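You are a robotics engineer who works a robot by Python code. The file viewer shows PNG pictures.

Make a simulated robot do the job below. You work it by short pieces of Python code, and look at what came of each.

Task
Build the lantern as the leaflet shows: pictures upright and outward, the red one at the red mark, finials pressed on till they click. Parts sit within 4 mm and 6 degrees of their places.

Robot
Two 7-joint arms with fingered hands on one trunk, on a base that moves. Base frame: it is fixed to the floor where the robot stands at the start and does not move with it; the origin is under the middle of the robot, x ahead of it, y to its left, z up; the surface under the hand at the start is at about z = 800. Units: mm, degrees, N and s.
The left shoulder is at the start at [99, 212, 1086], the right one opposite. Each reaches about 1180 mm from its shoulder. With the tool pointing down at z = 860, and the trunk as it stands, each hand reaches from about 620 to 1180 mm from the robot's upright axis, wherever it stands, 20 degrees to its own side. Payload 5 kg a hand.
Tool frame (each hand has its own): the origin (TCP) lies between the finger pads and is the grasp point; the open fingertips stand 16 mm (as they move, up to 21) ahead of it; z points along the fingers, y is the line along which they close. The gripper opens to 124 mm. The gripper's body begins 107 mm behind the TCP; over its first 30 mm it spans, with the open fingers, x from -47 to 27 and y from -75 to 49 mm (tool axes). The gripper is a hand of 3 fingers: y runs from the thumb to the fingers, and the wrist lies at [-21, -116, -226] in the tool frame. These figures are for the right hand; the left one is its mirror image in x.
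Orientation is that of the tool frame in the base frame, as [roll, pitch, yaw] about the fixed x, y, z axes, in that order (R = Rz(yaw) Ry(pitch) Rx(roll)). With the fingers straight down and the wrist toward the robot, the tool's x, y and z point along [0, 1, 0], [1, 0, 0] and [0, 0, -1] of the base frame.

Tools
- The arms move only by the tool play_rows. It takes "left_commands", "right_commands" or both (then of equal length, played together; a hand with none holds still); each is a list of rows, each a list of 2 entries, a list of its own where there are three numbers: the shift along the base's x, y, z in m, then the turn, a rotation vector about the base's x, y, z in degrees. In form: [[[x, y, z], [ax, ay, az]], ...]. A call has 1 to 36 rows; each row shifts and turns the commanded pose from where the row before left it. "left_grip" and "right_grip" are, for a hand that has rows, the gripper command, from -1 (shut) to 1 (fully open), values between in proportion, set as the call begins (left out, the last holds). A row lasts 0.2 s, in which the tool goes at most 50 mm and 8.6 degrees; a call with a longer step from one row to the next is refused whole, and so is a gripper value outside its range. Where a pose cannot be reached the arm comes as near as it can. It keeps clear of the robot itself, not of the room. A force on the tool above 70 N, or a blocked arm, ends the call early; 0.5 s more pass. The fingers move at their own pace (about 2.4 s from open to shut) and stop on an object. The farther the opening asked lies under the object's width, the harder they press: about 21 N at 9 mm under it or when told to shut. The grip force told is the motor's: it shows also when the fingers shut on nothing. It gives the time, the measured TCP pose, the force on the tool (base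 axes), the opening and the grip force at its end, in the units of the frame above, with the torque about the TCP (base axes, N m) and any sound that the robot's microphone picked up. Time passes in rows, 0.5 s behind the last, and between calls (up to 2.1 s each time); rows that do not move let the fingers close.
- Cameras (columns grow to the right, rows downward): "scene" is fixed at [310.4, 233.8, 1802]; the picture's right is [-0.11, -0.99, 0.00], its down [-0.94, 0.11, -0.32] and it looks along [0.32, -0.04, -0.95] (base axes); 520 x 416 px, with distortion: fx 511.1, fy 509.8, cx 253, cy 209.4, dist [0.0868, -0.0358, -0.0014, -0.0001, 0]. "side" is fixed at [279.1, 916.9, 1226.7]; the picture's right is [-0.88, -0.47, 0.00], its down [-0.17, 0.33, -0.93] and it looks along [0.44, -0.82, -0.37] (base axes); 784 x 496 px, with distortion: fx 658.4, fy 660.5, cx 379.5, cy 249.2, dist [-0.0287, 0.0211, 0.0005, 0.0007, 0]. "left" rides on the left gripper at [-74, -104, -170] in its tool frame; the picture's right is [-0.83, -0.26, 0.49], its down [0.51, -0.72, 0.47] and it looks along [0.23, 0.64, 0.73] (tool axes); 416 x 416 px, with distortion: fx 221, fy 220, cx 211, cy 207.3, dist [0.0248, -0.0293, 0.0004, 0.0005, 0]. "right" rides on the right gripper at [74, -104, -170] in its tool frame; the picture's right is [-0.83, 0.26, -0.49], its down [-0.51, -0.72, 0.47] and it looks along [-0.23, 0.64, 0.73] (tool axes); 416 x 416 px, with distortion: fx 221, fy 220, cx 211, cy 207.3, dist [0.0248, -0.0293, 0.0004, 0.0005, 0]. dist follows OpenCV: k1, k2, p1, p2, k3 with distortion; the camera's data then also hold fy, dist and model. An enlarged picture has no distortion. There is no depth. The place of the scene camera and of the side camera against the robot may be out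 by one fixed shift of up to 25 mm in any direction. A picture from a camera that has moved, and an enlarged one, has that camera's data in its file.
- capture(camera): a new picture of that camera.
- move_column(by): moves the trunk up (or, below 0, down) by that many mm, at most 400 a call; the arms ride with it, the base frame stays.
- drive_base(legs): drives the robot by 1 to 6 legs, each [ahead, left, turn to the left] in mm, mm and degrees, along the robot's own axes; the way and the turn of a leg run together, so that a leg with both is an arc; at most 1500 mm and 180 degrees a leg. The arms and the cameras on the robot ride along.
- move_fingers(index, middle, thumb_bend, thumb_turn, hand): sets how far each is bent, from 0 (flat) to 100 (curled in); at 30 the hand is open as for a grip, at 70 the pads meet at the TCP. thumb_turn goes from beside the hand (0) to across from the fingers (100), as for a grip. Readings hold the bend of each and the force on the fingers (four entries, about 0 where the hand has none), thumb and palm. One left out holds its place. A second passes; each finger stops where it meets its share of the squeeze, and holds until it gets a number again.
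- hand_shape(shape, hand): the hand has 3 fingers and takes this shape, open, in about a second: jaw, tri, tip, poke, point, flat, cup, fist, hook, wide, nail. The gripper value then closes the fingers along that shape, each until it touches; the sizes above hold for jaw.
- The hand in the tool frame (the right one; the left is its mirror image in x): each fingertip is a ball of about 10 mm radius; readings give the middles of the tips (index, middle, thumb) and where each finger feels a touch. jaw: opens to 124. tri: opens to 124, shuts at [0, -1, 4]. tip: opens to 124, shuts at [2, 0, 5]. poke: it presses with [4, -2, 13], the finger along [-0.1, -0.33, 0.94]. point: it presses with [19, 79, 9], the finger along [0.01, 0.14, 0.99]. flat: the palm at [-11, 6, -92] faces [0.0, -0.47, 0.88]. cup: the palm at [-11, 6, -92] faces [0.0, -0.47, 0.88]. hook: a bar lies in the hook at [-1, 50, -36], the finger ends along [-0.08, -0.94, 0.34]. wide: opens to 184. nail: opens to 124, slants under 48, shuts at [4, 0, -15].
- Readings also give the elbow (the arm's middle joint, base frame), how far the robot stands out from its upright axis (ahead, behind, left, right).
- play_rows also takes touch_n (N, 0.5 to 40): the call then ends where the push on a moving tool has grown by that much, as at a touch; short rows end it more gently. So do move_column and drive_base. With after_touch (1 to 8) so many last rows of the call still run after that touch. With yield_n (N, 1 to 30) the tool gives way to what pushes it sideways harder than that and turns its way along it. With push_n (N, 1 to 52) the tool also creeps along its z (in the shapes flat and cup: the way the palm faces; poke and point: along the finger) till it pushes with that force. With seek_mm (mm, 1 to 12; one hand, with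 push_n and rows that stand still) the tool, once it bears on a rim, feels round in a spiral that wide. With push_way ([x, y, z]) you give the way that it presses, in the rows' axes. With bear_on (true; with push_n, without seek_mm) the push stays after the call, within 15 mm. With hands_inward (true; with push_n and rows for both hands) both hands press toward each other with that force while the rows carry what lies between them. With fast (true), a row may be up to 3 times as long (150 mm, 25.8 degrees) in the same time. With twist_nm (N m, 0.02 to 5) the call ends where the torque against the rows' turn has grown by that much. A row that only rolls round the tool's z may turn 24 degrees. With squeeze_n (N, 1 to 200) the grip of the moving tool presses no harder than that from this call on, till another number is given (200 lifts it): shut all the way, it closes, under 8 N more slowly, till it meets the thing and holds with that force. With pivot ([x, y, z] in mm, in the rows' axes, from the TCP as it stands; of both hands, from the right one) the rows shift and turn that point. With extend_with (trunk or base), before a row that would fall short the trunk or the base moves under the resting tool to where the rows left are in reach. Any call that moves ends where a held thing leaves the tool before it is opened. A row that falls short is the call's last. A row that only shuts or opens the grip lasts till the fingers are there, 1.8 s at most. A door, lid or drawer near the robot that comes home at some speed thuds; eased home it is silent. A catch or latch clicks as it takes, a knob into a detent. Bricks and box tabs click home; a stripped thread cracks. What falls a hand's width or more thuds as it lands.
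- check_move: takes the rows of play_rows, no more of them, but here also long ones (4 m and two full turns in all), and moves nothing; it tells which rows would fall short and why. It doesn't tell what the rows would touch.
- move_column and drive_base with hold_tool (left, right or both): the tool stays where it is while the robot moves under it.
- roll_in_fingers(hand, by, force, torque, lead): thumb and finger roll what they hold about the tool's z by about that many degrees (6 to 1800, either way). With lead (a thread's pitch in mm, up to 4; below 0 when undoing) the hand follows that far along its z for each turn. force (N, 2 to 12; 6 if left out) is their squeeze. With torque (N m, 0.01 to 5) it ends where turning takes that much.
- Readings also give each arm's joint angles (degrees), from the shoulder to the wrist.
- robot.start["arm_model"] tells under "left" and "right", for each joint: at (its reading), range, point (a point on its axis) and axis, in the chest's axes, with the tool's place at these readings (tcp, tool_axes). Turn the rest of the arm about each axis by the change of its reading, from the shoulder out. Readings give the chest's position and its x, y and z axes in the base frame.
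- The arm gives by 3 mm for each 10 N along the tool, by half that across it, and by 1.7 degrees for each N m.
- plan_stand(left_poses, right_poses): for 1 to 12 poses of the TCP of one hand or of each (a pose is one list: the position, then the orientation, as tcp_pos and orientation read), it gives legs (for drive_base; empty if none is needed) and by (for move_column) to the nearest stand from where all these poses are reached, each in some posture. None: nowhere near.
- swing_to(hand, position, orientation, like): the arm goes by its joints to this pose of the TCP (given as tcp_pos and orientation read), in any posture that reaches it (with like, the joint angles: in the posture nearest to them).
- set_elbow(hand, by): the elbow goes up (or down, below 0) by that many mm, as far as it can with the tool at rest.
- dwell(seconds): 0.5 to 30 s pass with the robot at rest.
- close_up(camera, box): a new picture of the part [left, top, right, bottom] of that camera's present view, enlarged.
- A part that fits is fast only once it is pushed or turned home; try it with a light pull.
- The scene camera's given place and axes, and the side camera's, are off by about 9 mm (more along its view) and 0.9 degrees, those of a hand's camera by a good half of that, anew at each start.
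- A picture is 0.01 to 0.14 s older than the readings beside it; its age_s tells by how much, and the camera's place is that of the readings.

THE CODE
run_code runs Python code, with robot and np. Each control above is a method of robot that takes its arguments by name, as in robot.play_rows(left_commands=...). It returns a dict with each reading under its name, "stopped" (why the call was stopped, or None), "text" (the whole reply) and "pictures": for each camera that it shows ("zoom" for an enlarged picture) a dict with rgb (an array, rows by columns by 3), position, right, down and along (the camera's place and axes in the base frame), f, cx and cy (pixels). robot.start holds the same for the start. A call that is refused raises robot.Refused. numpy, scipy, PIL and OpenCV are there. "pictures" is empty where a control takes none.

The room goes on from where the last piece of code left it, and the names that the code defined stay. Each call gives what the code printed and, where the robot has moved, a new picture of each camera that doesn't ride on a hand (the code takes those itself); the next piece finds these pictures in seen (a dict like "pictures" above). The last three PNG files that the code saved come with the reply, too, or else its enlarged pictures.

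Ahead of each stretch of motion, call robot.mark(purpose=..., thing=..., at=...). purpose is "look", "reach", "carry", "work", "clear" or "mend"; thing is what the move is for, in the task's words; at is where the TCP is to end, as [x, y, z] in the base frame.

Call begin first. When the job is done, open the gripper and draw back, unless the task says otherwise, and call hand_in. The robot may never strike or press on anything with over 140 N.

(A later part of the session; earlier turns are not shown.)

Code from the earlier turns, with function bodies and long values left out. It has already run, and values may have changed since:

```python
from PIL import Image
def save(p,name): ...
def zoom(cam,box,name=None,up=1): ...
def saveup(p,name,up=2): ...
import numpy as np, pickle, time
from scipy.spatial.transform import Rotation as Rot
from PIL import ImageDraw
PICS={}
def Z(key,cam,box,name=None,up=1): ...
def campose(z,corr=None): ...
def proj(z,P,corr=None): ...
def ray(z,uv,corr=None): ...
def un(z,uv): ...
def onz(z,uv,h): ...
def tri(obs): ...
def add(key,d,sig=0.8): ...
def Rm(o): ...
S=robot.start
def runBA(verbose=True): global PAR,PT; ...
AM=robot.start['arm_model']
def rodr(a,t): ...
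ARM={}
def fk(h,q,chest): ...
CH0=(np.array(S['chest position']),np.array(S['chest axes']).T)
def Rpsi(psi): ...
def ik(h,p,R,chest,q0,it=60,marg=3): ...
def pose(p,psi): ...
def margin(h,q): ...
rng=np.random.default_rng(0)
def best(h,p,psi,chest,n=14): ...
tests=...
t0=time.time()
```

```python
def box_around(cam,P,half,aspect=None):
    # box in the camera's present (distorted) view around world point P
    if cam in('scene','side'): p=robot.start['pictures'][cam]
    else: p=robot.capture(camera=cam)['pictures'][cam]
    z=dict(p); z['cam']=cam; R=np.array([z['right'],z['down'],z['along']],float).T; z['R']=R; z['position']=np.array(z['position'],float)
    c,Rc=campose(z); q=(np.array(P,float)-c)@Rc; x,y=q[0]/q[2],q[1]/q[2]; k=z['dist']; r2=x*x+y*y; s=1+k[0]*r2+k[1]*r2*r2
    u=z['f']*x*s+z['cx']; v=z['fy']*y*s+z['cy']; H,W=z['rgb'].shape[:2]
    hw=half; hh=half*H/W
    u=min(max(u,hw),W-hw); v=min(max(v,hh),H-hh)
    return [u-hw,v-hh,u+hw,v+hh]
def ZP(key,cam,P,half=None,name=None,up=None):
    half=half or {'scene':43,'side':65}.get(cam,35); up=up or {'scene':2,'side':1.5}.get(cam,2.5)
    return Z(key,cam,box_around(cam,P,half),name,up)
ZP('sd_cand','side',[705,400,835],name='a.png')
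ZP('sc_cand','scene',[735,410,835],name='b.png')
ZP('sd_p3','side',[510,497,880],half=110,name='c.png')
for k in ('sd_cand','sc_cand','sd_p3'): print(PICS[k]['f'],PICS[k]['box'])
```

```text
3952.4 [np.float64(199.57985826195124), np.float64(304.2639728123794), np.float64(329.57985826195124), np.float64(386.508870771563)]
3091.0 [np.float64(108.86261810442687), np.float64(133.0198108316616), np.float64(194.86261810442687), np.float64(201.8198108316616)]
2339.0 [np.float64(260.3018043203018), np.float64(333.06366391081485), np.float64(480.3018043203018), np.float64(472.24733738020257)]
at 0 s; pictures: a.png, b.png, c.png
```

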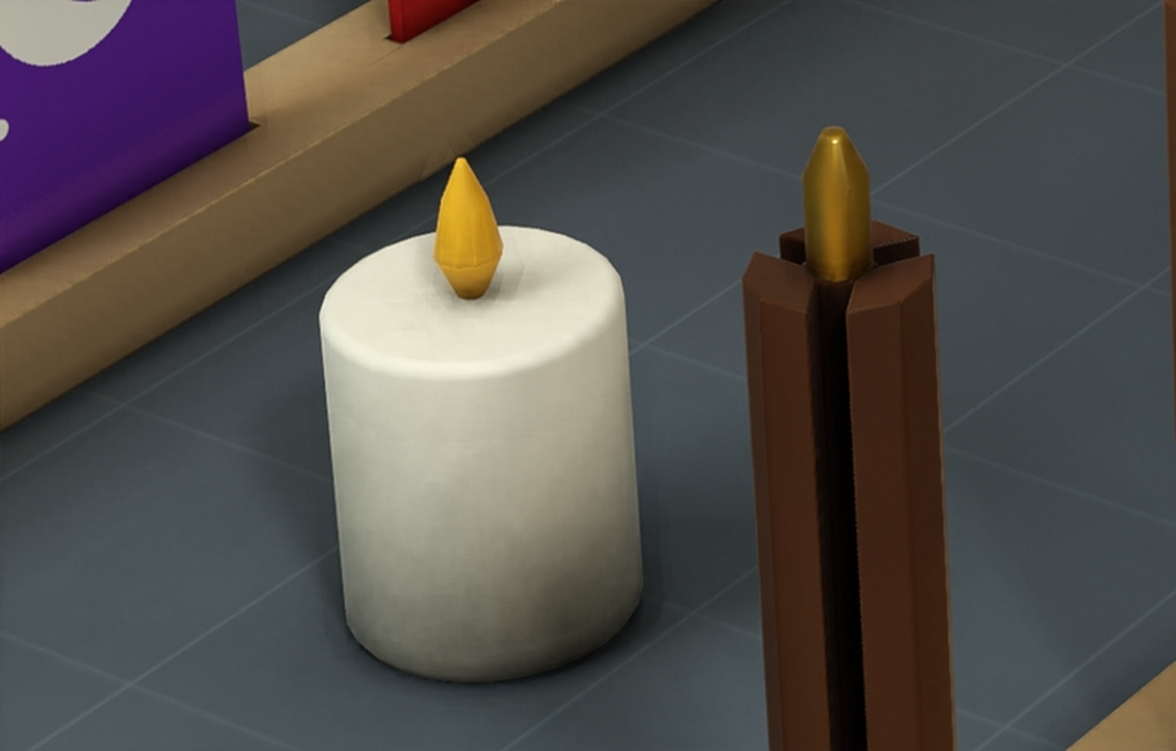

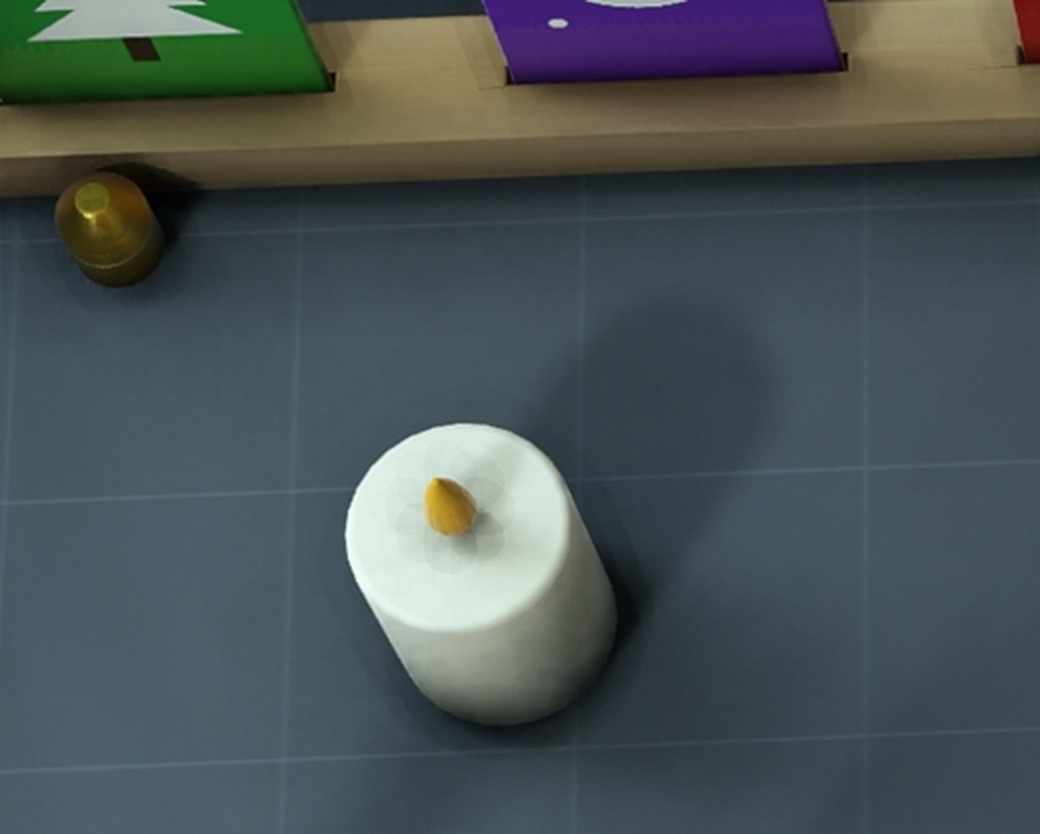

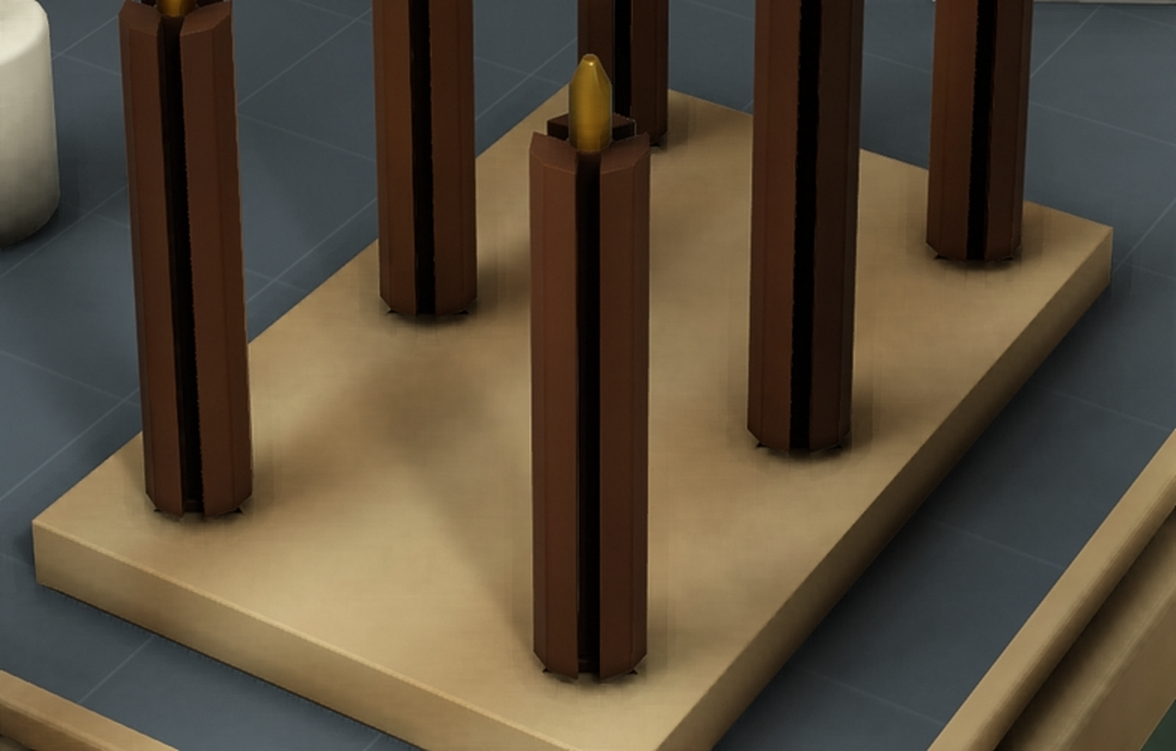

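```python
def T2(*a):
    X,e=tri([(PICS[k],un(PICS[k],uv)) for k,uv in a]); return X,np.round(e,2)
def OZ(k,uv,h): return onz(PICS[k],un(PICS[k],uv),h)
def onvert(k,uv,xy):
    p,d=ray(PICS[k],un(PICS[k],uv)); t=((np.array(xy[:2])-p[:2])@d[:2])/(d[:2]@d[:2]); X=p+t*d
    n=np.array([-d[1],d[0]])/np.linalg.norm(d[:2]); return round(X[2],2), round(float((X[:2]-np.array(xy[:2]))@n),2)
ft,e=T2(('sd_cand',(461,158)),('sc_cand',(436,479))); print('flame',ft,e)
print('candle top', onvert('sd_cand',(471,293),ft),'sides',onvert('sd_cand',(320,320),ft),onvert('sd_cand',(624,285),ft),'bottom',onvert('sd_cand',(493,603),ft))
p0=PT['pt0']; print('post0 pin',onvert('sd_cand',(804,180),p0),onvert('sd_cand',(870,175),p0),'pin base',onvert('sd_cand',(840,266),p0),'body',onvert('sd_cand',(743,283),p0),onvert('sd_cand',(935,280),p0),'groove',onvert('sd_cand',(818,500),p0),onvert('sd_cand',(855,500),p0))
print('mat',onvert('sd_base',(903,672),PT['bc2']),onvert('sd_base',(905,649),PT['bc2']),onvert('sd_base',(43,441),PT['bc0']),onvert('sd_lid',(355,522),PT['lc1']),onvert('sd_p3',(1110,283),PT['rFR']),onvert('sd_p3',(36,583),PT['rBL']))
zb=PAR[3]; B=PAR[:2]
for v in [(192,381),(255,413),(195,449)]:
    X=OZ('sc_base',v,zb)-PT['bh1']; print(X,np.linalg.norm(X),np.degrees(np.arctan2(X[1],X[0])))
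print('socket',[np.linalg.norm(OZ('sc_base',v,zb)[:2]-B).round(1) for v in [(420,405),(606,399),(507,313),(520,492)]])
sv=OZ('sd_base',(563,287),zb); print('socket floor',onvert('sd_base',(561,371),sv))
print('lid hole',[np.linalg.norm(OZ('sd_lid',v,PAR[9])-PT['lh1']).round(1) for v in [(347,474),(387,478)]])
print('knob',onvert('sd_lid',(424,256),PAR[6:8]),onvert('sd_lid',(367,265),PAR[6:8]),onvert('sd_lid',(480,265),PAR[6:8]),onvert('sd_lid',(418,347),PAR[6:8]))
f1,e=T2(('sd_lid',(993,428)),('sc_lid',(574,718))); f2,e2=T2(('sd_lid',(1027,352)),('sc_lid',(753,686))); print('finials',f1,e,f2,e2)
print(onvert('sd_lid',(955,465),f1),onvert('sd_lid',(1025,465),f1),onvert('sd_lid',(985,503),f1))
# panels
print('panel rack top',onvert('sd_pan',(363,534),PT['vL']),onvert('sd_pan',(478,471),PT['vR']))
Z('sd_leaf','side',[185,105,262,165],'a.png',1.5)
ZP('sd_pur','side',[806,380,870],name='b.png')
ZP('sc_pur','scene',[806,380,870],name='c.png')
```

```text
flame [708.11 417.12 873.82] [0.32 0.32]
candle top (np.float64(854.69), 0.36) sides (np.float64(853.32), 19.24) (np.float64(853.9), -18.78) bottom (np.float64(808.94), 0.65)
post0 pin (np.float64(936.33), 3.47) (np.float64(936.4), -3.27) pin base (np.float64(926.02), 0.27) body (np.float64(924.9), 10.28) (np.float64(923.7), -9.43) groove (np.float64(898.33), 3.82) (np.float64(897.98), -0.03)
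mat (np.float64(809.03), -0.22) (np.float64(813.07), -0.24) (np.float64(808.57), 0.14) (np.float64(809.11), -0.34) (np.float64(808.74), -0.06) (np.float64(810.36), 0.14)
[8.07 4.23 0.  ] 9.112360696454182 27.645198485049438
[-0.59 -8.89  0.  ] 8.911500857043748 -93.7705920940521
[-7.43  5.13  0.  ] 9.032480996428378 145.4000059994024
socket [np.float64(20.6), np.float64(20.6), np.float64(20.4), np.float64(20.6)]
socket floor (np.float64(812.86), -0.46)
lid hole [np.float64(4.9), np.float64(4.7)]
knob (np.float64(849.22), 0.13) (np.float64(845.87), 14.07) (np.float64(847.89), -13.84) (np.float64(824.79), -0.13)
finials [ 446.36 -121.53  829.07] [0.11 0.11] [ 450.52 -179.63  828.67] [0.18 0.18]
(np.float64(818.52), 7.71) (np.float64(820.64), -8.26) (np.float64(809.66), -0.28)
panel rack top (np.float64(823.67), 0.28) (np.float64(823.38), -1.35)
at 0 s; pictures: a.png, b.png, c.png
```

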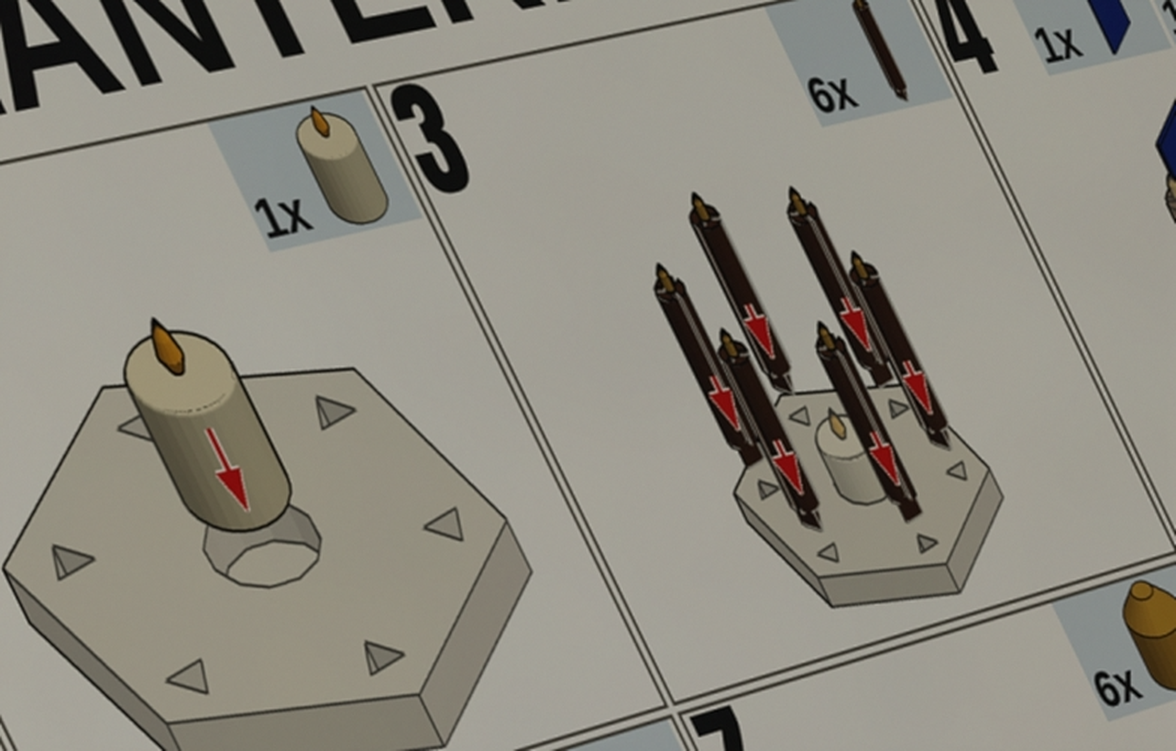

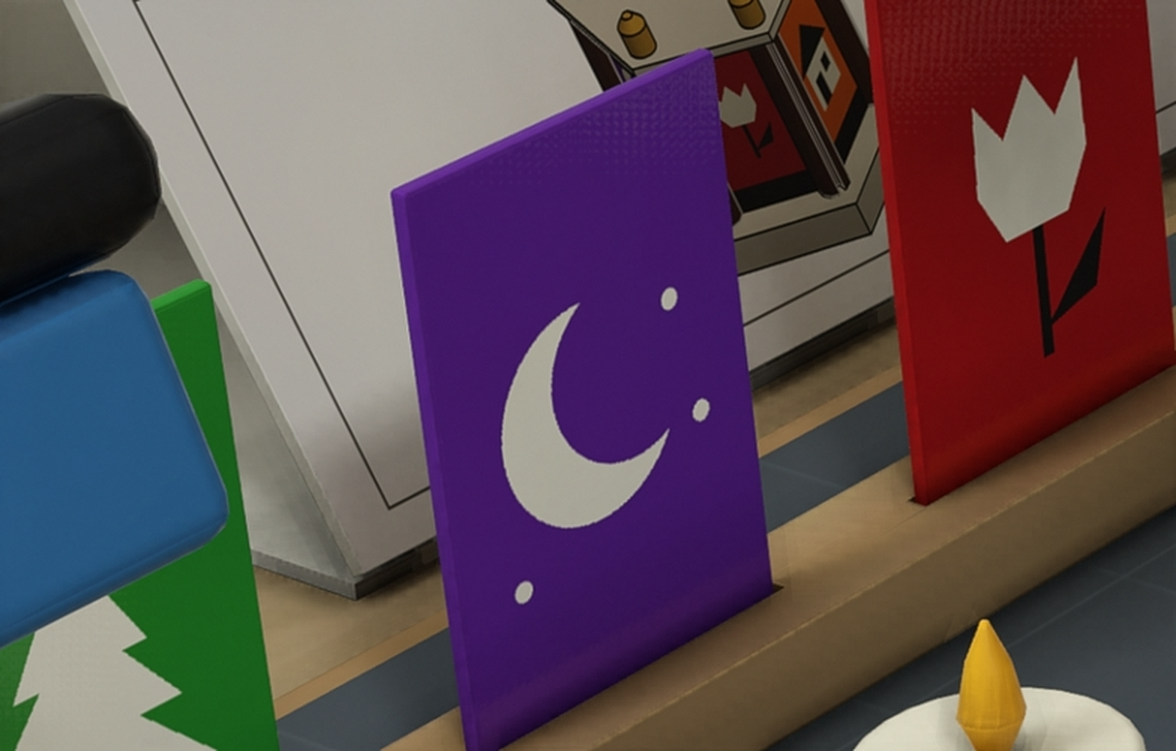

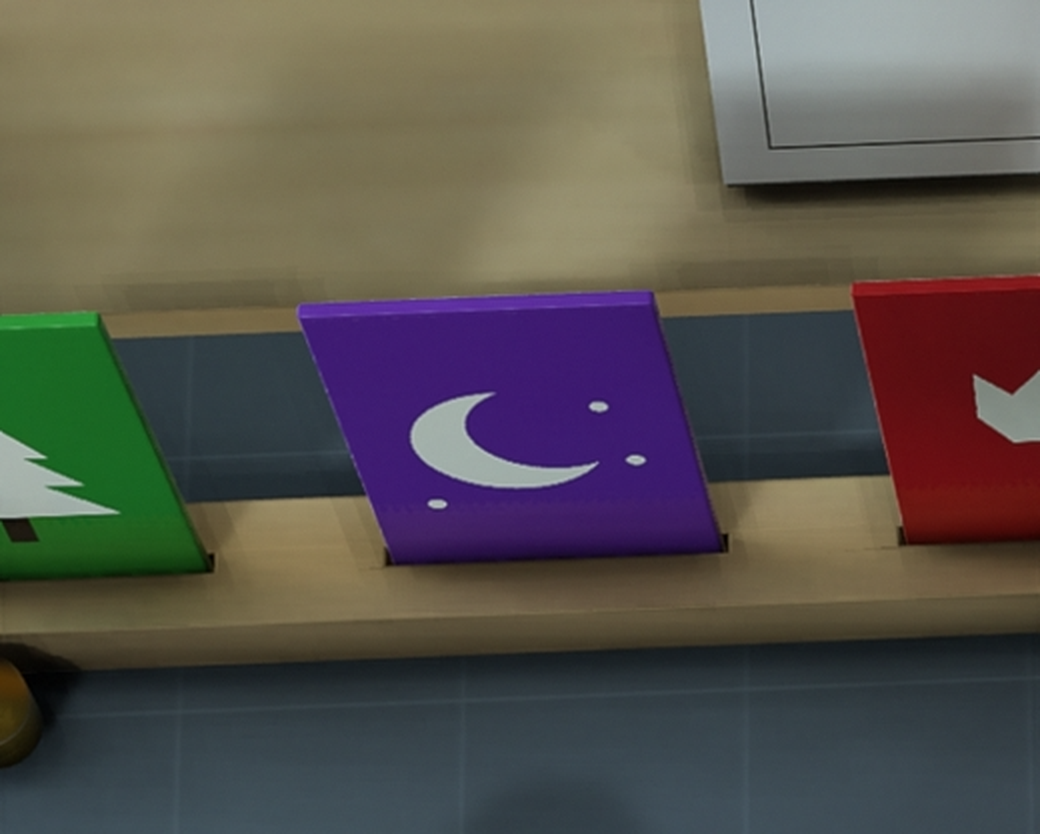

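```python
LAST=dict(robot.start)
def upd(r,show=True,h=None):
    for k,v in r.items():
        if k not in('pictures',): LAST[k]=v
    if show:
        s='t=%.1f stopped=%s'%(r.get('time',-1),r.get('stopped'))
        for hh in ([h] if h else ['left','right']):
            if hh+'_tcp_pos' in r: s+='\n %s pos %s ori %s F %s T %s w %s gf %s q %s'%(hh,r[hh+'_tcp_pos'],r[hh+'_orientation'],r[hh+'_wrist_force'],r[hh+'_wrist_torque'],r[hh+'_width'],r[hh+'_gripper_force'],r.get(hh+'_joint angles'))
        print(s)
    return r
robot.mark(purpose='reach',thing='candle',at=[704,417,843])
r=upd(robot.move_column(by=200,hold_tool='both')); print(r['text'])
```

```text
t=3.7 stopped=None
 left pos [468.0, 488.9, 1135.2] ori [-179.9, 0.0, 90.0] F [0.4, 0.2, 0.2] T [0.01, -0.03, 0.0] w 123.6 gf 0.0 q [14.9, 59.2, 42.3, 134.3, 69.8, -99.7, 21.0]
 right pos [727.1, -98.2, 1054.7] ori [-180.0, -0.1, 90.0] F [-0.4, -0.1, -0.6] T [0.0, 0.0, 0.02] w 123.6 gf 0.0 q [83.7, 37.4, -53.7, 114.6, 41.1, -96.4, 57.2]
time: 3.7
left_tcp_pos: [468.0, 488.9, 1135.2]
left_orientation: [-179.9, 0.0, 90.0]
left_wrist_force: [0.4, 0.2, 0.2]
left_wrist_torque: [0.01, -0.03, 0.0]
left_width: 123.6
left_gripper_force: 0.0
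left_shape: jaw
left_bend: [30.0, 30.0, 30.0, 97.0]
left_finger forces: [0.0, 0.1, 0.0, 0.0, 0.1, 0.1]
left_fingertips: [[-8.4, 70.8, 3.9], [15.8, 70.4, 5.7], [0.5, -72.1, 2.5]]
left_joint angles: [14.9, 59.2, 42.3, 134.3, 69.8, -99.7, 21.0]
left_elbow: [56.0, 634.2, 1058.6]
right_tcp_pos: [727.1, -98.2, 1054.7]
right_orientation: [-180.0, -0.1, 90.0]
right_wrist_force: [-0.4, -0.1, -0.6]
right_wrist_torque: [0.0, 0.0, 0.02]
right_width: 123.6
right_gripper_force: 0.0
right_shape: jaw
right_bend: [30.0, 30.0, 30.0, 97.0]
right_finger forces: [0.0, 0.0, 0.0, 0.0, 0.0, 0.0]
right_fingertips: [[9.1, 71.6, 4.1], [-16.3, 71.4, 4.9], [0.3, -72.4, 1.2]]
right_joint angles: [83.7, 37.4, -53.7, 114.6, 41.1, -96.4, 57.2]
right_elbow: [415.7, -479.5, 1107.9]
trunk travel left (down, up): [-475.0, 88.0]
robot x, y, heading: [1.0, 1.6, 0.2]
stands out: [823.0, 260.0, 725.0, 572.0]
chest position: [41.7, -0.7, 1290.8]
chest axes: [[0.92, 0.0, -0.3918], [0.0, 1.0, 0.0], [0.3918, 0.0, 0.92]]
at 4 s; pictures: scene, side
```

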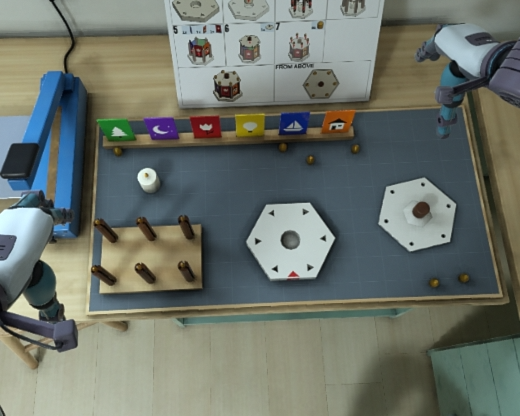

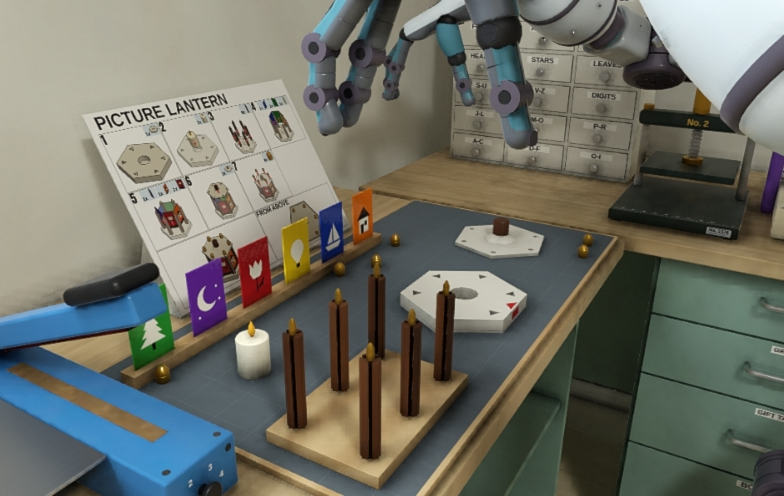

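```python
def chest(): return (np.array(LAST['chest position']),np.array(LAST['chest axes']).T)
CH1=chest()
for h in ARM: print(fk(h,np.array(LAST[h+'_joint angles']),CH1)[0],LAST[h+'_tcp_pos'])
def track(h,way,ch,q0,n=12):
    q=np.array(q0,float); out=[]; r=ARM[h]['rng']; mid=r.mean(1); half=(r[:,1]-r[:,0])/2
    for (p0,a0),(p1,a1) in zip(way[:-1],way[1:]):
        worst=99
        for t in np.linspace(0,1,n)[1:]:
            p=np.array(p0)*(1-t)+np.array(p1)*t; R=Rpsi(a0*(1-t)+a1*t)
            for m in (25,15,8,2):
                q2,ok=ik(h,p,R,ch,q,30,m)
                if ok: break
            if not ok: m=-1
            q=q2; worst=min(worst,m)
        out.append(worst)
    return out,np.round(q)
wl=[([468,489,1135],0),([705,417,843],0),([555,144,860],0),([502,347,1000],-3),([500,114,1000],27),([500,180,1000],-33),([810,470,1000],-3),([612,141,1050],-183),([612,141,900],-183),([802,290,1000],-3),([498,147,1030],-3),([790,111,1000],-3),([586,192,1030],-123),([785,455,820],-90)]
wr=[([727,-98,1055],0),([797,200,1000],-3),([583,93,1050],117),([583,93,900],117),([589,-120,840],0),([555,144,980],0),([446,-121,820],0),([770,130,820],87),([555,210,960],87)]
for dx in (0,-100,-140,-180,-220):
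    ch=(CH1[0]+np.array([dx,0,0]),CH1[1])
    print(dx,track('left',wl,ch,LAST['left_joint angles'])[0],track('right',wr,ch,LAST['right_joint angles'])[0])
```

```text
[ 468.59  487.71 1134.43] [468.0, 488.9, 1135.2]
[ 726.43 -100.06 1054.68] [727.1, -98.2, 1054.7]
0 [8, 8, 2, -1, -1, 2, 15, 15, 25, -1, -1, 25, 25] [25, 25, 25, 15, 15, -1, 2, 25]
-100 [15, 15, 8, 8, 8, 15, 15, 15, 15, 8, 8, 25, -1] [15, 25, 25, 25, 25, 8, 15, 25]
-140 [25, 25, 15, 15, 15, 15, 8, 15, 15, 15, 15, 25, -1] [15, 25, 25, 25, 25, 15, -1, 15]
-180 [25, 25, 25, 15, 15, 25, 8, 8, 15, 15, 25, 25, -1] [8, 15, 25, 25, 25, 15, -1, -1]
-220 [25, 25, 25, 25, 25, 25, -1, 2, -1, 25, 25, 25, -1] [-1, 8, 25, 25, 25, 25, -1, -1]
at 4 s; pictures: none, as the robot has not moved
```

```python
r=upd(robot.drive_base(legs=[[-140,0,0]],hold_tool='both')); print(r['robot x, y, heading'],r['chest position'],r['chest axes'])
```

```text
t=7.3 stopped=None
 left pos [468.9, 488.6, 1136.2] ori [180.0, 0.0, 90.0] F [-1.0, -1.3, -0.5] T [-0.02, 0.04, 0.03] w 123.6 gf 0.0 q [36.6, 77.0, 5.0, 118.8, 70.3, -79.8, 27.3]
 right pos [727.5, -99.7, 1054.2] ori [-180.0, -0.1, 90.0] F [0.2, 0.0, -0.6] T [-0.01, 0.01, 0.03] w 123.6 gf 0.1 q [88.8, 29.3, -54.4, 90.9, 40.1, -86.9, 45.9]
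[-140.1, -0.1, 0.2] [-98.4, 0.7, 1293.6] [[0.9209, -0.0001, -0.3898], [0.0001, 1.0, -0.0001], [0.3898, 0.0, 0.9209]]
at 7 s; pictures: scene, side
```

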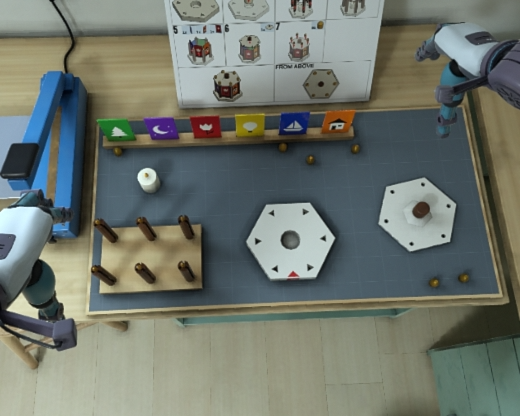

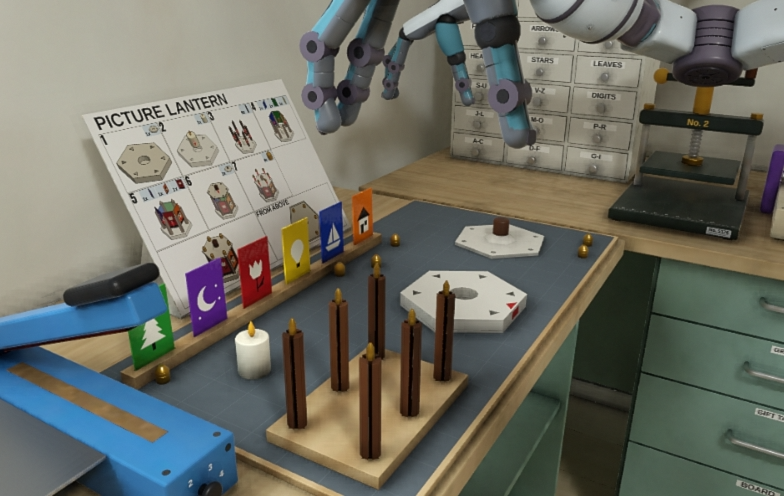

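```python
from scipy.spatial.transform import Slerp
CMD={'left':[np.array([468.8,488.7,1135.7]),Rpsi(0)],'right':[np.array([727.1,-99.3,1054.8]),Rpsi(0)]}
def meas(h): return np.array(LAST[h+'_tcp_pos'],float),Rm(LAST[h+'_orientation'])
def asR(a): return Rpsi(a) if np.isscalar(a) else np.array(a)
def plan(h,wps,vmax=42,wmax=7.5,blend=30,ease=True,vend=None,start=None):
    """wps: list of (pos, psi or R); corners are rounded; returns rows and the poses"""
    p0,R0=start or CMD[h]
    P=[p0]+[np.array(w[0],float) for w in wps]; Rs=[R0]+[asR(w[1]) for w in wps]
    # dense polyline with turn increments
    pts=[P[0]]; rv=[]; 
    for i in range(len(P)-1):
        d=P[i+1]-P[i]; w=Rot.from_matrix(Rs[i+1]@Rs[i].T).as_rotvec(degrees=True)
        n=max(2,int(np.ceil(max(np.linalg.norm(d),np.linalg.norm(w)*vmax/wmax)/0.5)))
        for k in range(1,n+1): pts.append(P[i]+d*k/n); rv.append(w/n)
    pts=np.array(pts); W=np.vstack([np.zeros(3),np.cumsum(rv,0)])
    if len(P)>2 and blend>0:
        m=int(blend/0.5); m=min(m,len(pts)-2)
        def sm(A):
            E=np.vstack([2*A[0]-A[m:0:-1],A,2*A[-1]-A[-2:-m-2:-1]]); k=np.hanning(2*m+3)[1:-1]; k/=k.sum()
            return np.stack([np.convolve(E[:,j],k,'valid') for j in range(3)],1)
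        pts=sm(pts); W=sm(W)
    ds=np.maximum(np.linalg.norm(np.diff(pts,axis=0),axis=1),np.linalg.norm(np.diff(W,axis=0),axis=1)*vmax/wmax); s=np.r_[0,np.cumsum(ds+1e-9)]
    L=s[-1]
    n=1
    while True:
        v=np.ones(n)
        if ease:
            for i,f in enumerate((0.35,0.7)):
                if i<n: v[i]=min(v[i],f)
            for i,f in enumerate((0.2,0.45,0.75)):
                if i<n: v[n-1-i]=min(v[n-1-i],f)
        if v.sum()*vmax>=L: break
        n+=1
    sk=np.r_[0,np.cumsum(v)/v.sum()*L]
    Pk=np.stack([np.interp(sk,s,pts[:,j]) for j in range(3)],1); Wk=np.stack([np.interp(sk,s,W[:,j]) for j in range(3)],1)
    dW=np.diff(Wk,axis=0); R=R0.copy()
    for w in dW: R=Rot.from_rotvec(w,degrees=True).as_matrix()@R
    e=Rot.from_matrix(Rs[-1]@R.T).as_rotvec(degrees=True)
    # spread the small rest turn
    Rk=[R0]
    R=R0.copy()
    for i,w in enumerate(dW):
        R=Rot.from_rotvec(w,degrees=True).as_matrix()@R; Rk.append(Rot.from_rotvec(e*sk[i+1]/L,degrees=True).as_matrix()@R)
    rows=[[((Pk[i+1]-Pk[i])/1000).tolist(),Rot.from_matrix(Rk[i+1]@Rk[i].T).as_rotvec(degrees=True).tolist()] for i in range(n)]
    return rows,Pk,Rk
LOG=[]
def play(h,rows,grip=None,show=True,**kw):
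    a={h+'_commands':rows}
    if grip is not None: a[h+'_grip']=float(grip)
    r=robot.play_rows(**a,**kw); upd(r,show,h)
    p,R=CMD[h]
    for d,w in rows: p=p+np.array(d)*1000; R=Rot.from_rotvec(w,degrees=True).as_matrix()@R
    CMD[h]=[p,R]; pm,Rme=meas(h)
    if show: print('  meas-cmd',pm-p,Rot.from_matrix(Rme@R.T).as_rotvec(degrees=True))
    first=r['text'].split('time:')[0].strip()
    if first: print('  TEXT:',first)
    for k in r:
        if 'sound' in k or 'heard' in k: print('  ',k,r[k])
    if r['stopped'] or kw.get('push_n'): CMD[h]=[pm,R]
    LOG.append((h,r['time'],p,pm,r['text']))
    return r
def go(h,wps,grip=None,check=True,pk={},**kw):
    rows,Pk,Rk=plan(h,wps,**pk)
    assert len(rows)<=36,len(rows)
    if check:
        c=robot.check_move(**{h+'_commands':rows})
        if 'short' in c['text'] and not c['text'].lower().startswith('all') : print('CHECK',c['text']); 
    return play(h,rows,grip,**kw)
def G(w): return float(np.clip(w/124*2-1,-1,1))
rows,Pk,Rk=plan('left',[([700,415,1010],0),([707.4,413.6,925],0)],blend=60)
print(Pk); c=robot.check_move(left_commands=rows); print(c)
```

```text
[[ 468.8   488.7  1135.7 ]
 [ 481.15  484.76 1128.98]
 [ 505.86  476.89 1115.55]
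 [ 541.16  465.63 1096.36]
 [ 576.46  454.38 1077.17]
 [ 611.75  443.13 1057.98]
 [ 647.05  431.88 1038.79]
 [ 681.47  420.93 1018.02]
 [ 701.44  414.85  983.07]
 [ 705.05  414.04  952.01]
 [ 706.68  413.74  933.31]
 [ 707.4   413.6   925.  ]]
{'stopped': None, 'text': 'every row is in reach\nleft fingertips at the last pose, as now bent (base frame): [[779.0, 404.0, 920.0], [779.0, 429.0, 919.0], [636.0, 413.0, 922.0]]', 'every row is in reach': '', 'left fingertips at the last pose, as now bent (base frame)': [[779.0, 404.0, 920.0], [779.0, 429.0, 919.0], [636.0, 413.0, 922.0]], 'pictures': {}}
at 7 s; pictures: scene, side
```

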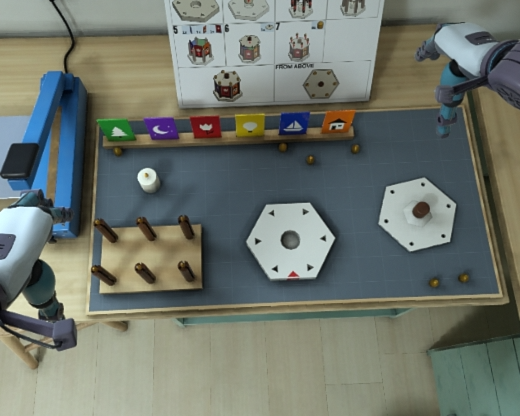

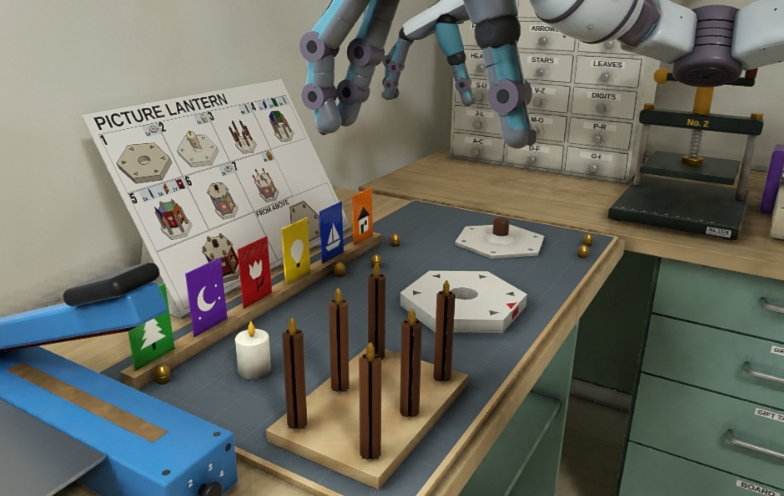

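```python
def go(h,wps,grip=None,pk={},**kw):
    rows,Pk,Rk=plan(h,wps,**pk)
    assert len(rows)<=36,len(rows)
    c=robot.check_move(**{h+'_commands':rows})
    if not c['text'].startswith('every row is in reach'): raise RuntimeError(c['text'])
    return play(h,rows,grip,**kw)
robot.mark(purpose='reach',thing='candle',at=[707,414,854])
r=go('left',[([700,415,1010],0),([707.4,413.6,925],0)],grip=G(66),pk=dict(blend=60))
print(r['left_fingertips'],r['left_bend'],r['chest position'])
Z('l1','left',[0,0,416,416],'a.png',2.5)
ZP('sd1','side',[707,414,915],name='b.png',half=110)
```

```text
t=9.9 stopped=None
 left pos [708.5, 412.9, 925.4] ori [180.0, 0.0, 90.0] F [0.0, 0.4, 0.0] T [-0.02, -0.02, -0.02] w 65.4 gf 0.0 q [64.2, 44.9, -28.6, 86.3, 43.6, -71.6, 17.9]
  meas-cmd [ 1.1 -0.7  0.4] [0. 0. 0.]
[[-8.7, 41.8, 5.5], [15.6, 43.2, 4.3], [0.3, -43.1, 4.5]] [49.0, 48.0, 49.0, 100.0] [-98.1, 0.3, 1292.0]
at 10 s; pictures: scene, side, a.png, b.png
```

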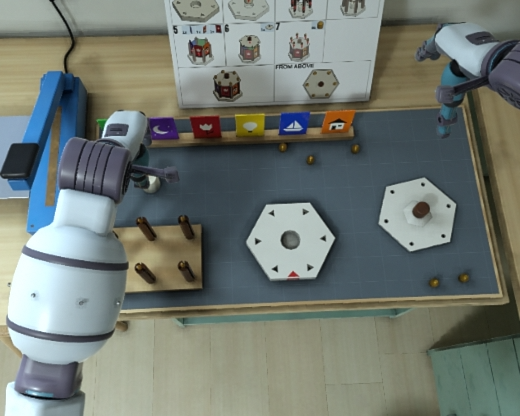

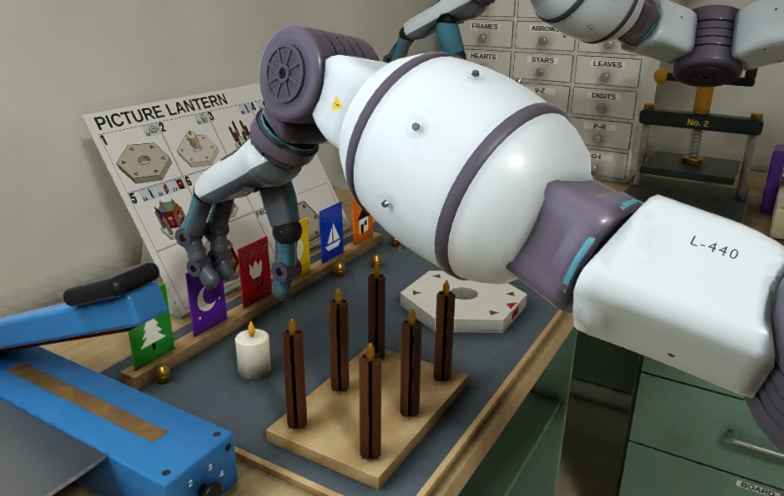

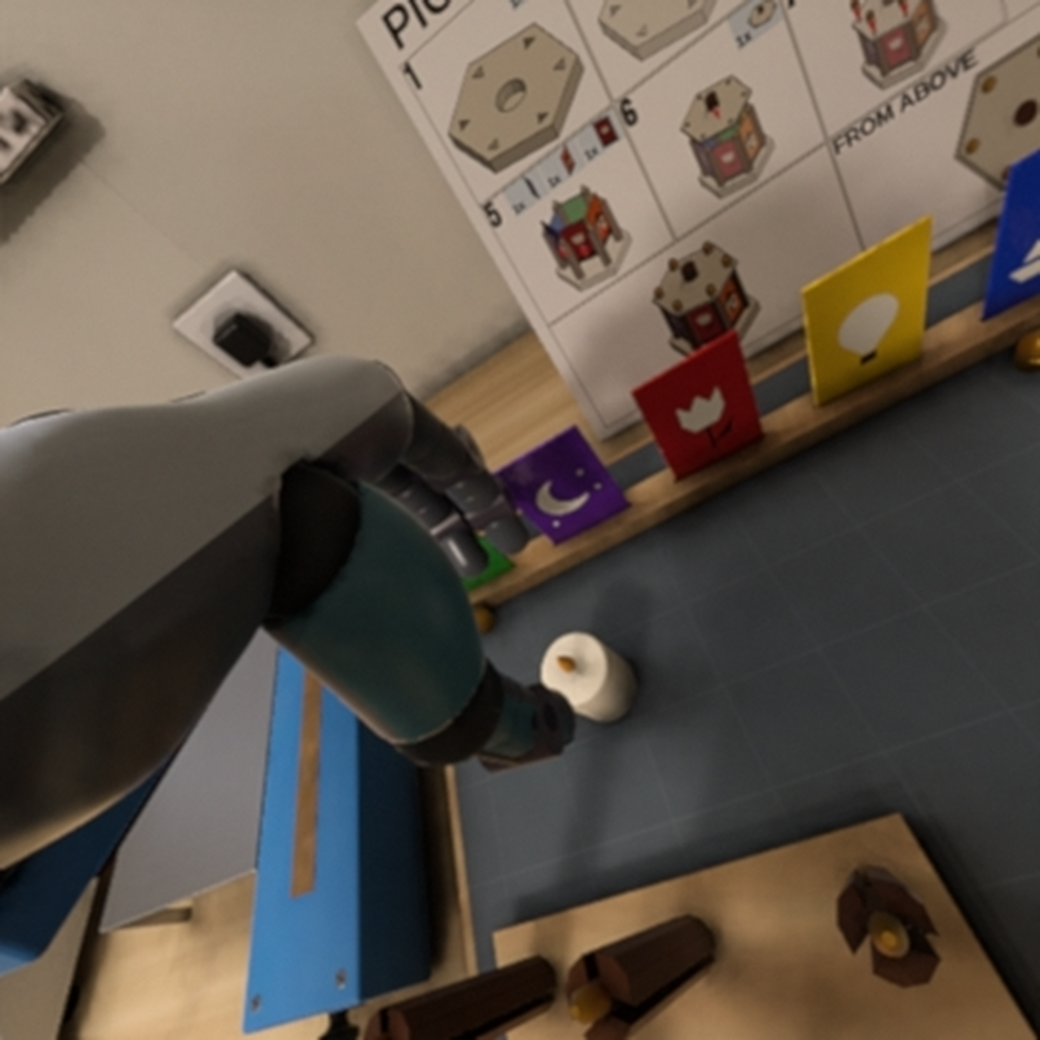

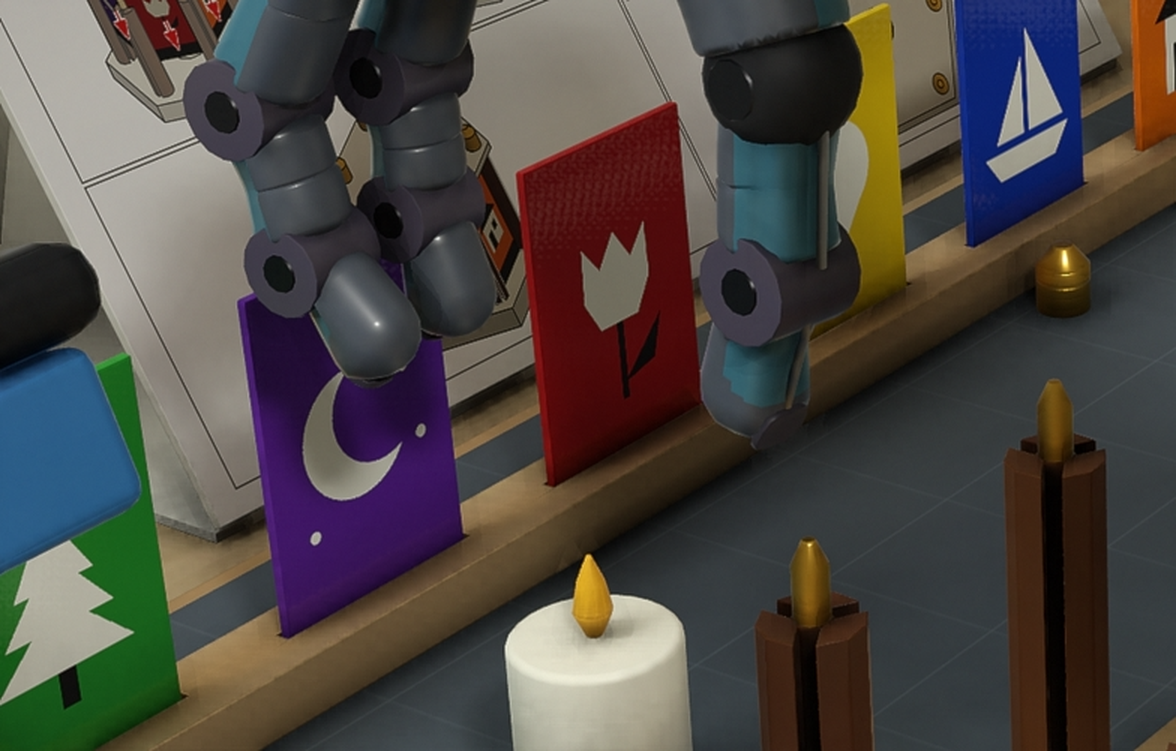

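```python
def overlay(key,name,pts=None,segs=None,up=None,crop=None):
    z=PICS[key]; up=up or z['up']
    im=Image.fromarray(np.asarray(z['rgb']).astype(np.uint8)); im=im.resize((int(im.width*up),int(im.height*up)),Image.LANCZOS); d=ImageDraw.Draw(im)
    f=lambda P:(proj(z,P)+0.5)*up-0.5
    for P in (pts or []):
        u,v=f(P); d.line([u-6,v,u+6,v],fill=(0,255,0)); d.line([u,v-6,u,v+6],fill=(0,255,0))
    for s in (segs or []):
        q=f(np.array(s)); d.line([tuple(a) for a in q],fill=(0,255,255),width=1)
    if crop: im=im.crop(crop)
    im.save(name)
Z('l1a','left',[190,240,416,416],'a.png',2.5)
Z('l1b','left',[190,70,400,280],'b.png',2.5)
def tips(h):
    p,R=meas(h); return [p+R@np.array(t) for t in LAST[h+'_fingertips']]
print((proj(PICS['sd1'],np.array(tips('left')))+.5)*1.5-.5)
for k in ('l1a','l1b'):
    print(k,{n:np.round((proj(PICS[k],P)+.5)*2.5-.5).tolist() for n,P in list(PT.items())+[('fl',ft)] if n in('pt1','pt2','rBR','rBL','fl','vR','rL','rR','yL','yR')})
```

```text
[[457.07 297.69]
 [375.02 332.47]
 [753.61 390.13]]
l1a {'pt1': [207.0, 974.0], 'pt2': [802.0, 838.0], 'rBL': [38.0, 835.0], 'rBR': [811.0, 601.0], 'rL': [303.0, -195.0], 'rR': [500.0, -310.0], 'vR': [197.0, -132.0], 'yL': [627.0, -387.0], 'yR': [872.0, -530.0], 'fl': [161.0, 308.0]}
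l1b {'pt1': [234.0, 1736.0], 'pt2': [910.0, 1581.0], 'rBL': [43.0, 1578.0], 'rBR': [920.0, 1312.0], 'rL': [344.0, 410.0], 'rR': [567.0, 278.0], 'vR': [223.0, 481.0], 'yL': [711.0, 192.0], 'yR': [989.0, 29.0], 'fl': [183.0, 980.0]}
at 10 s; pictures: a.png, b.png
```

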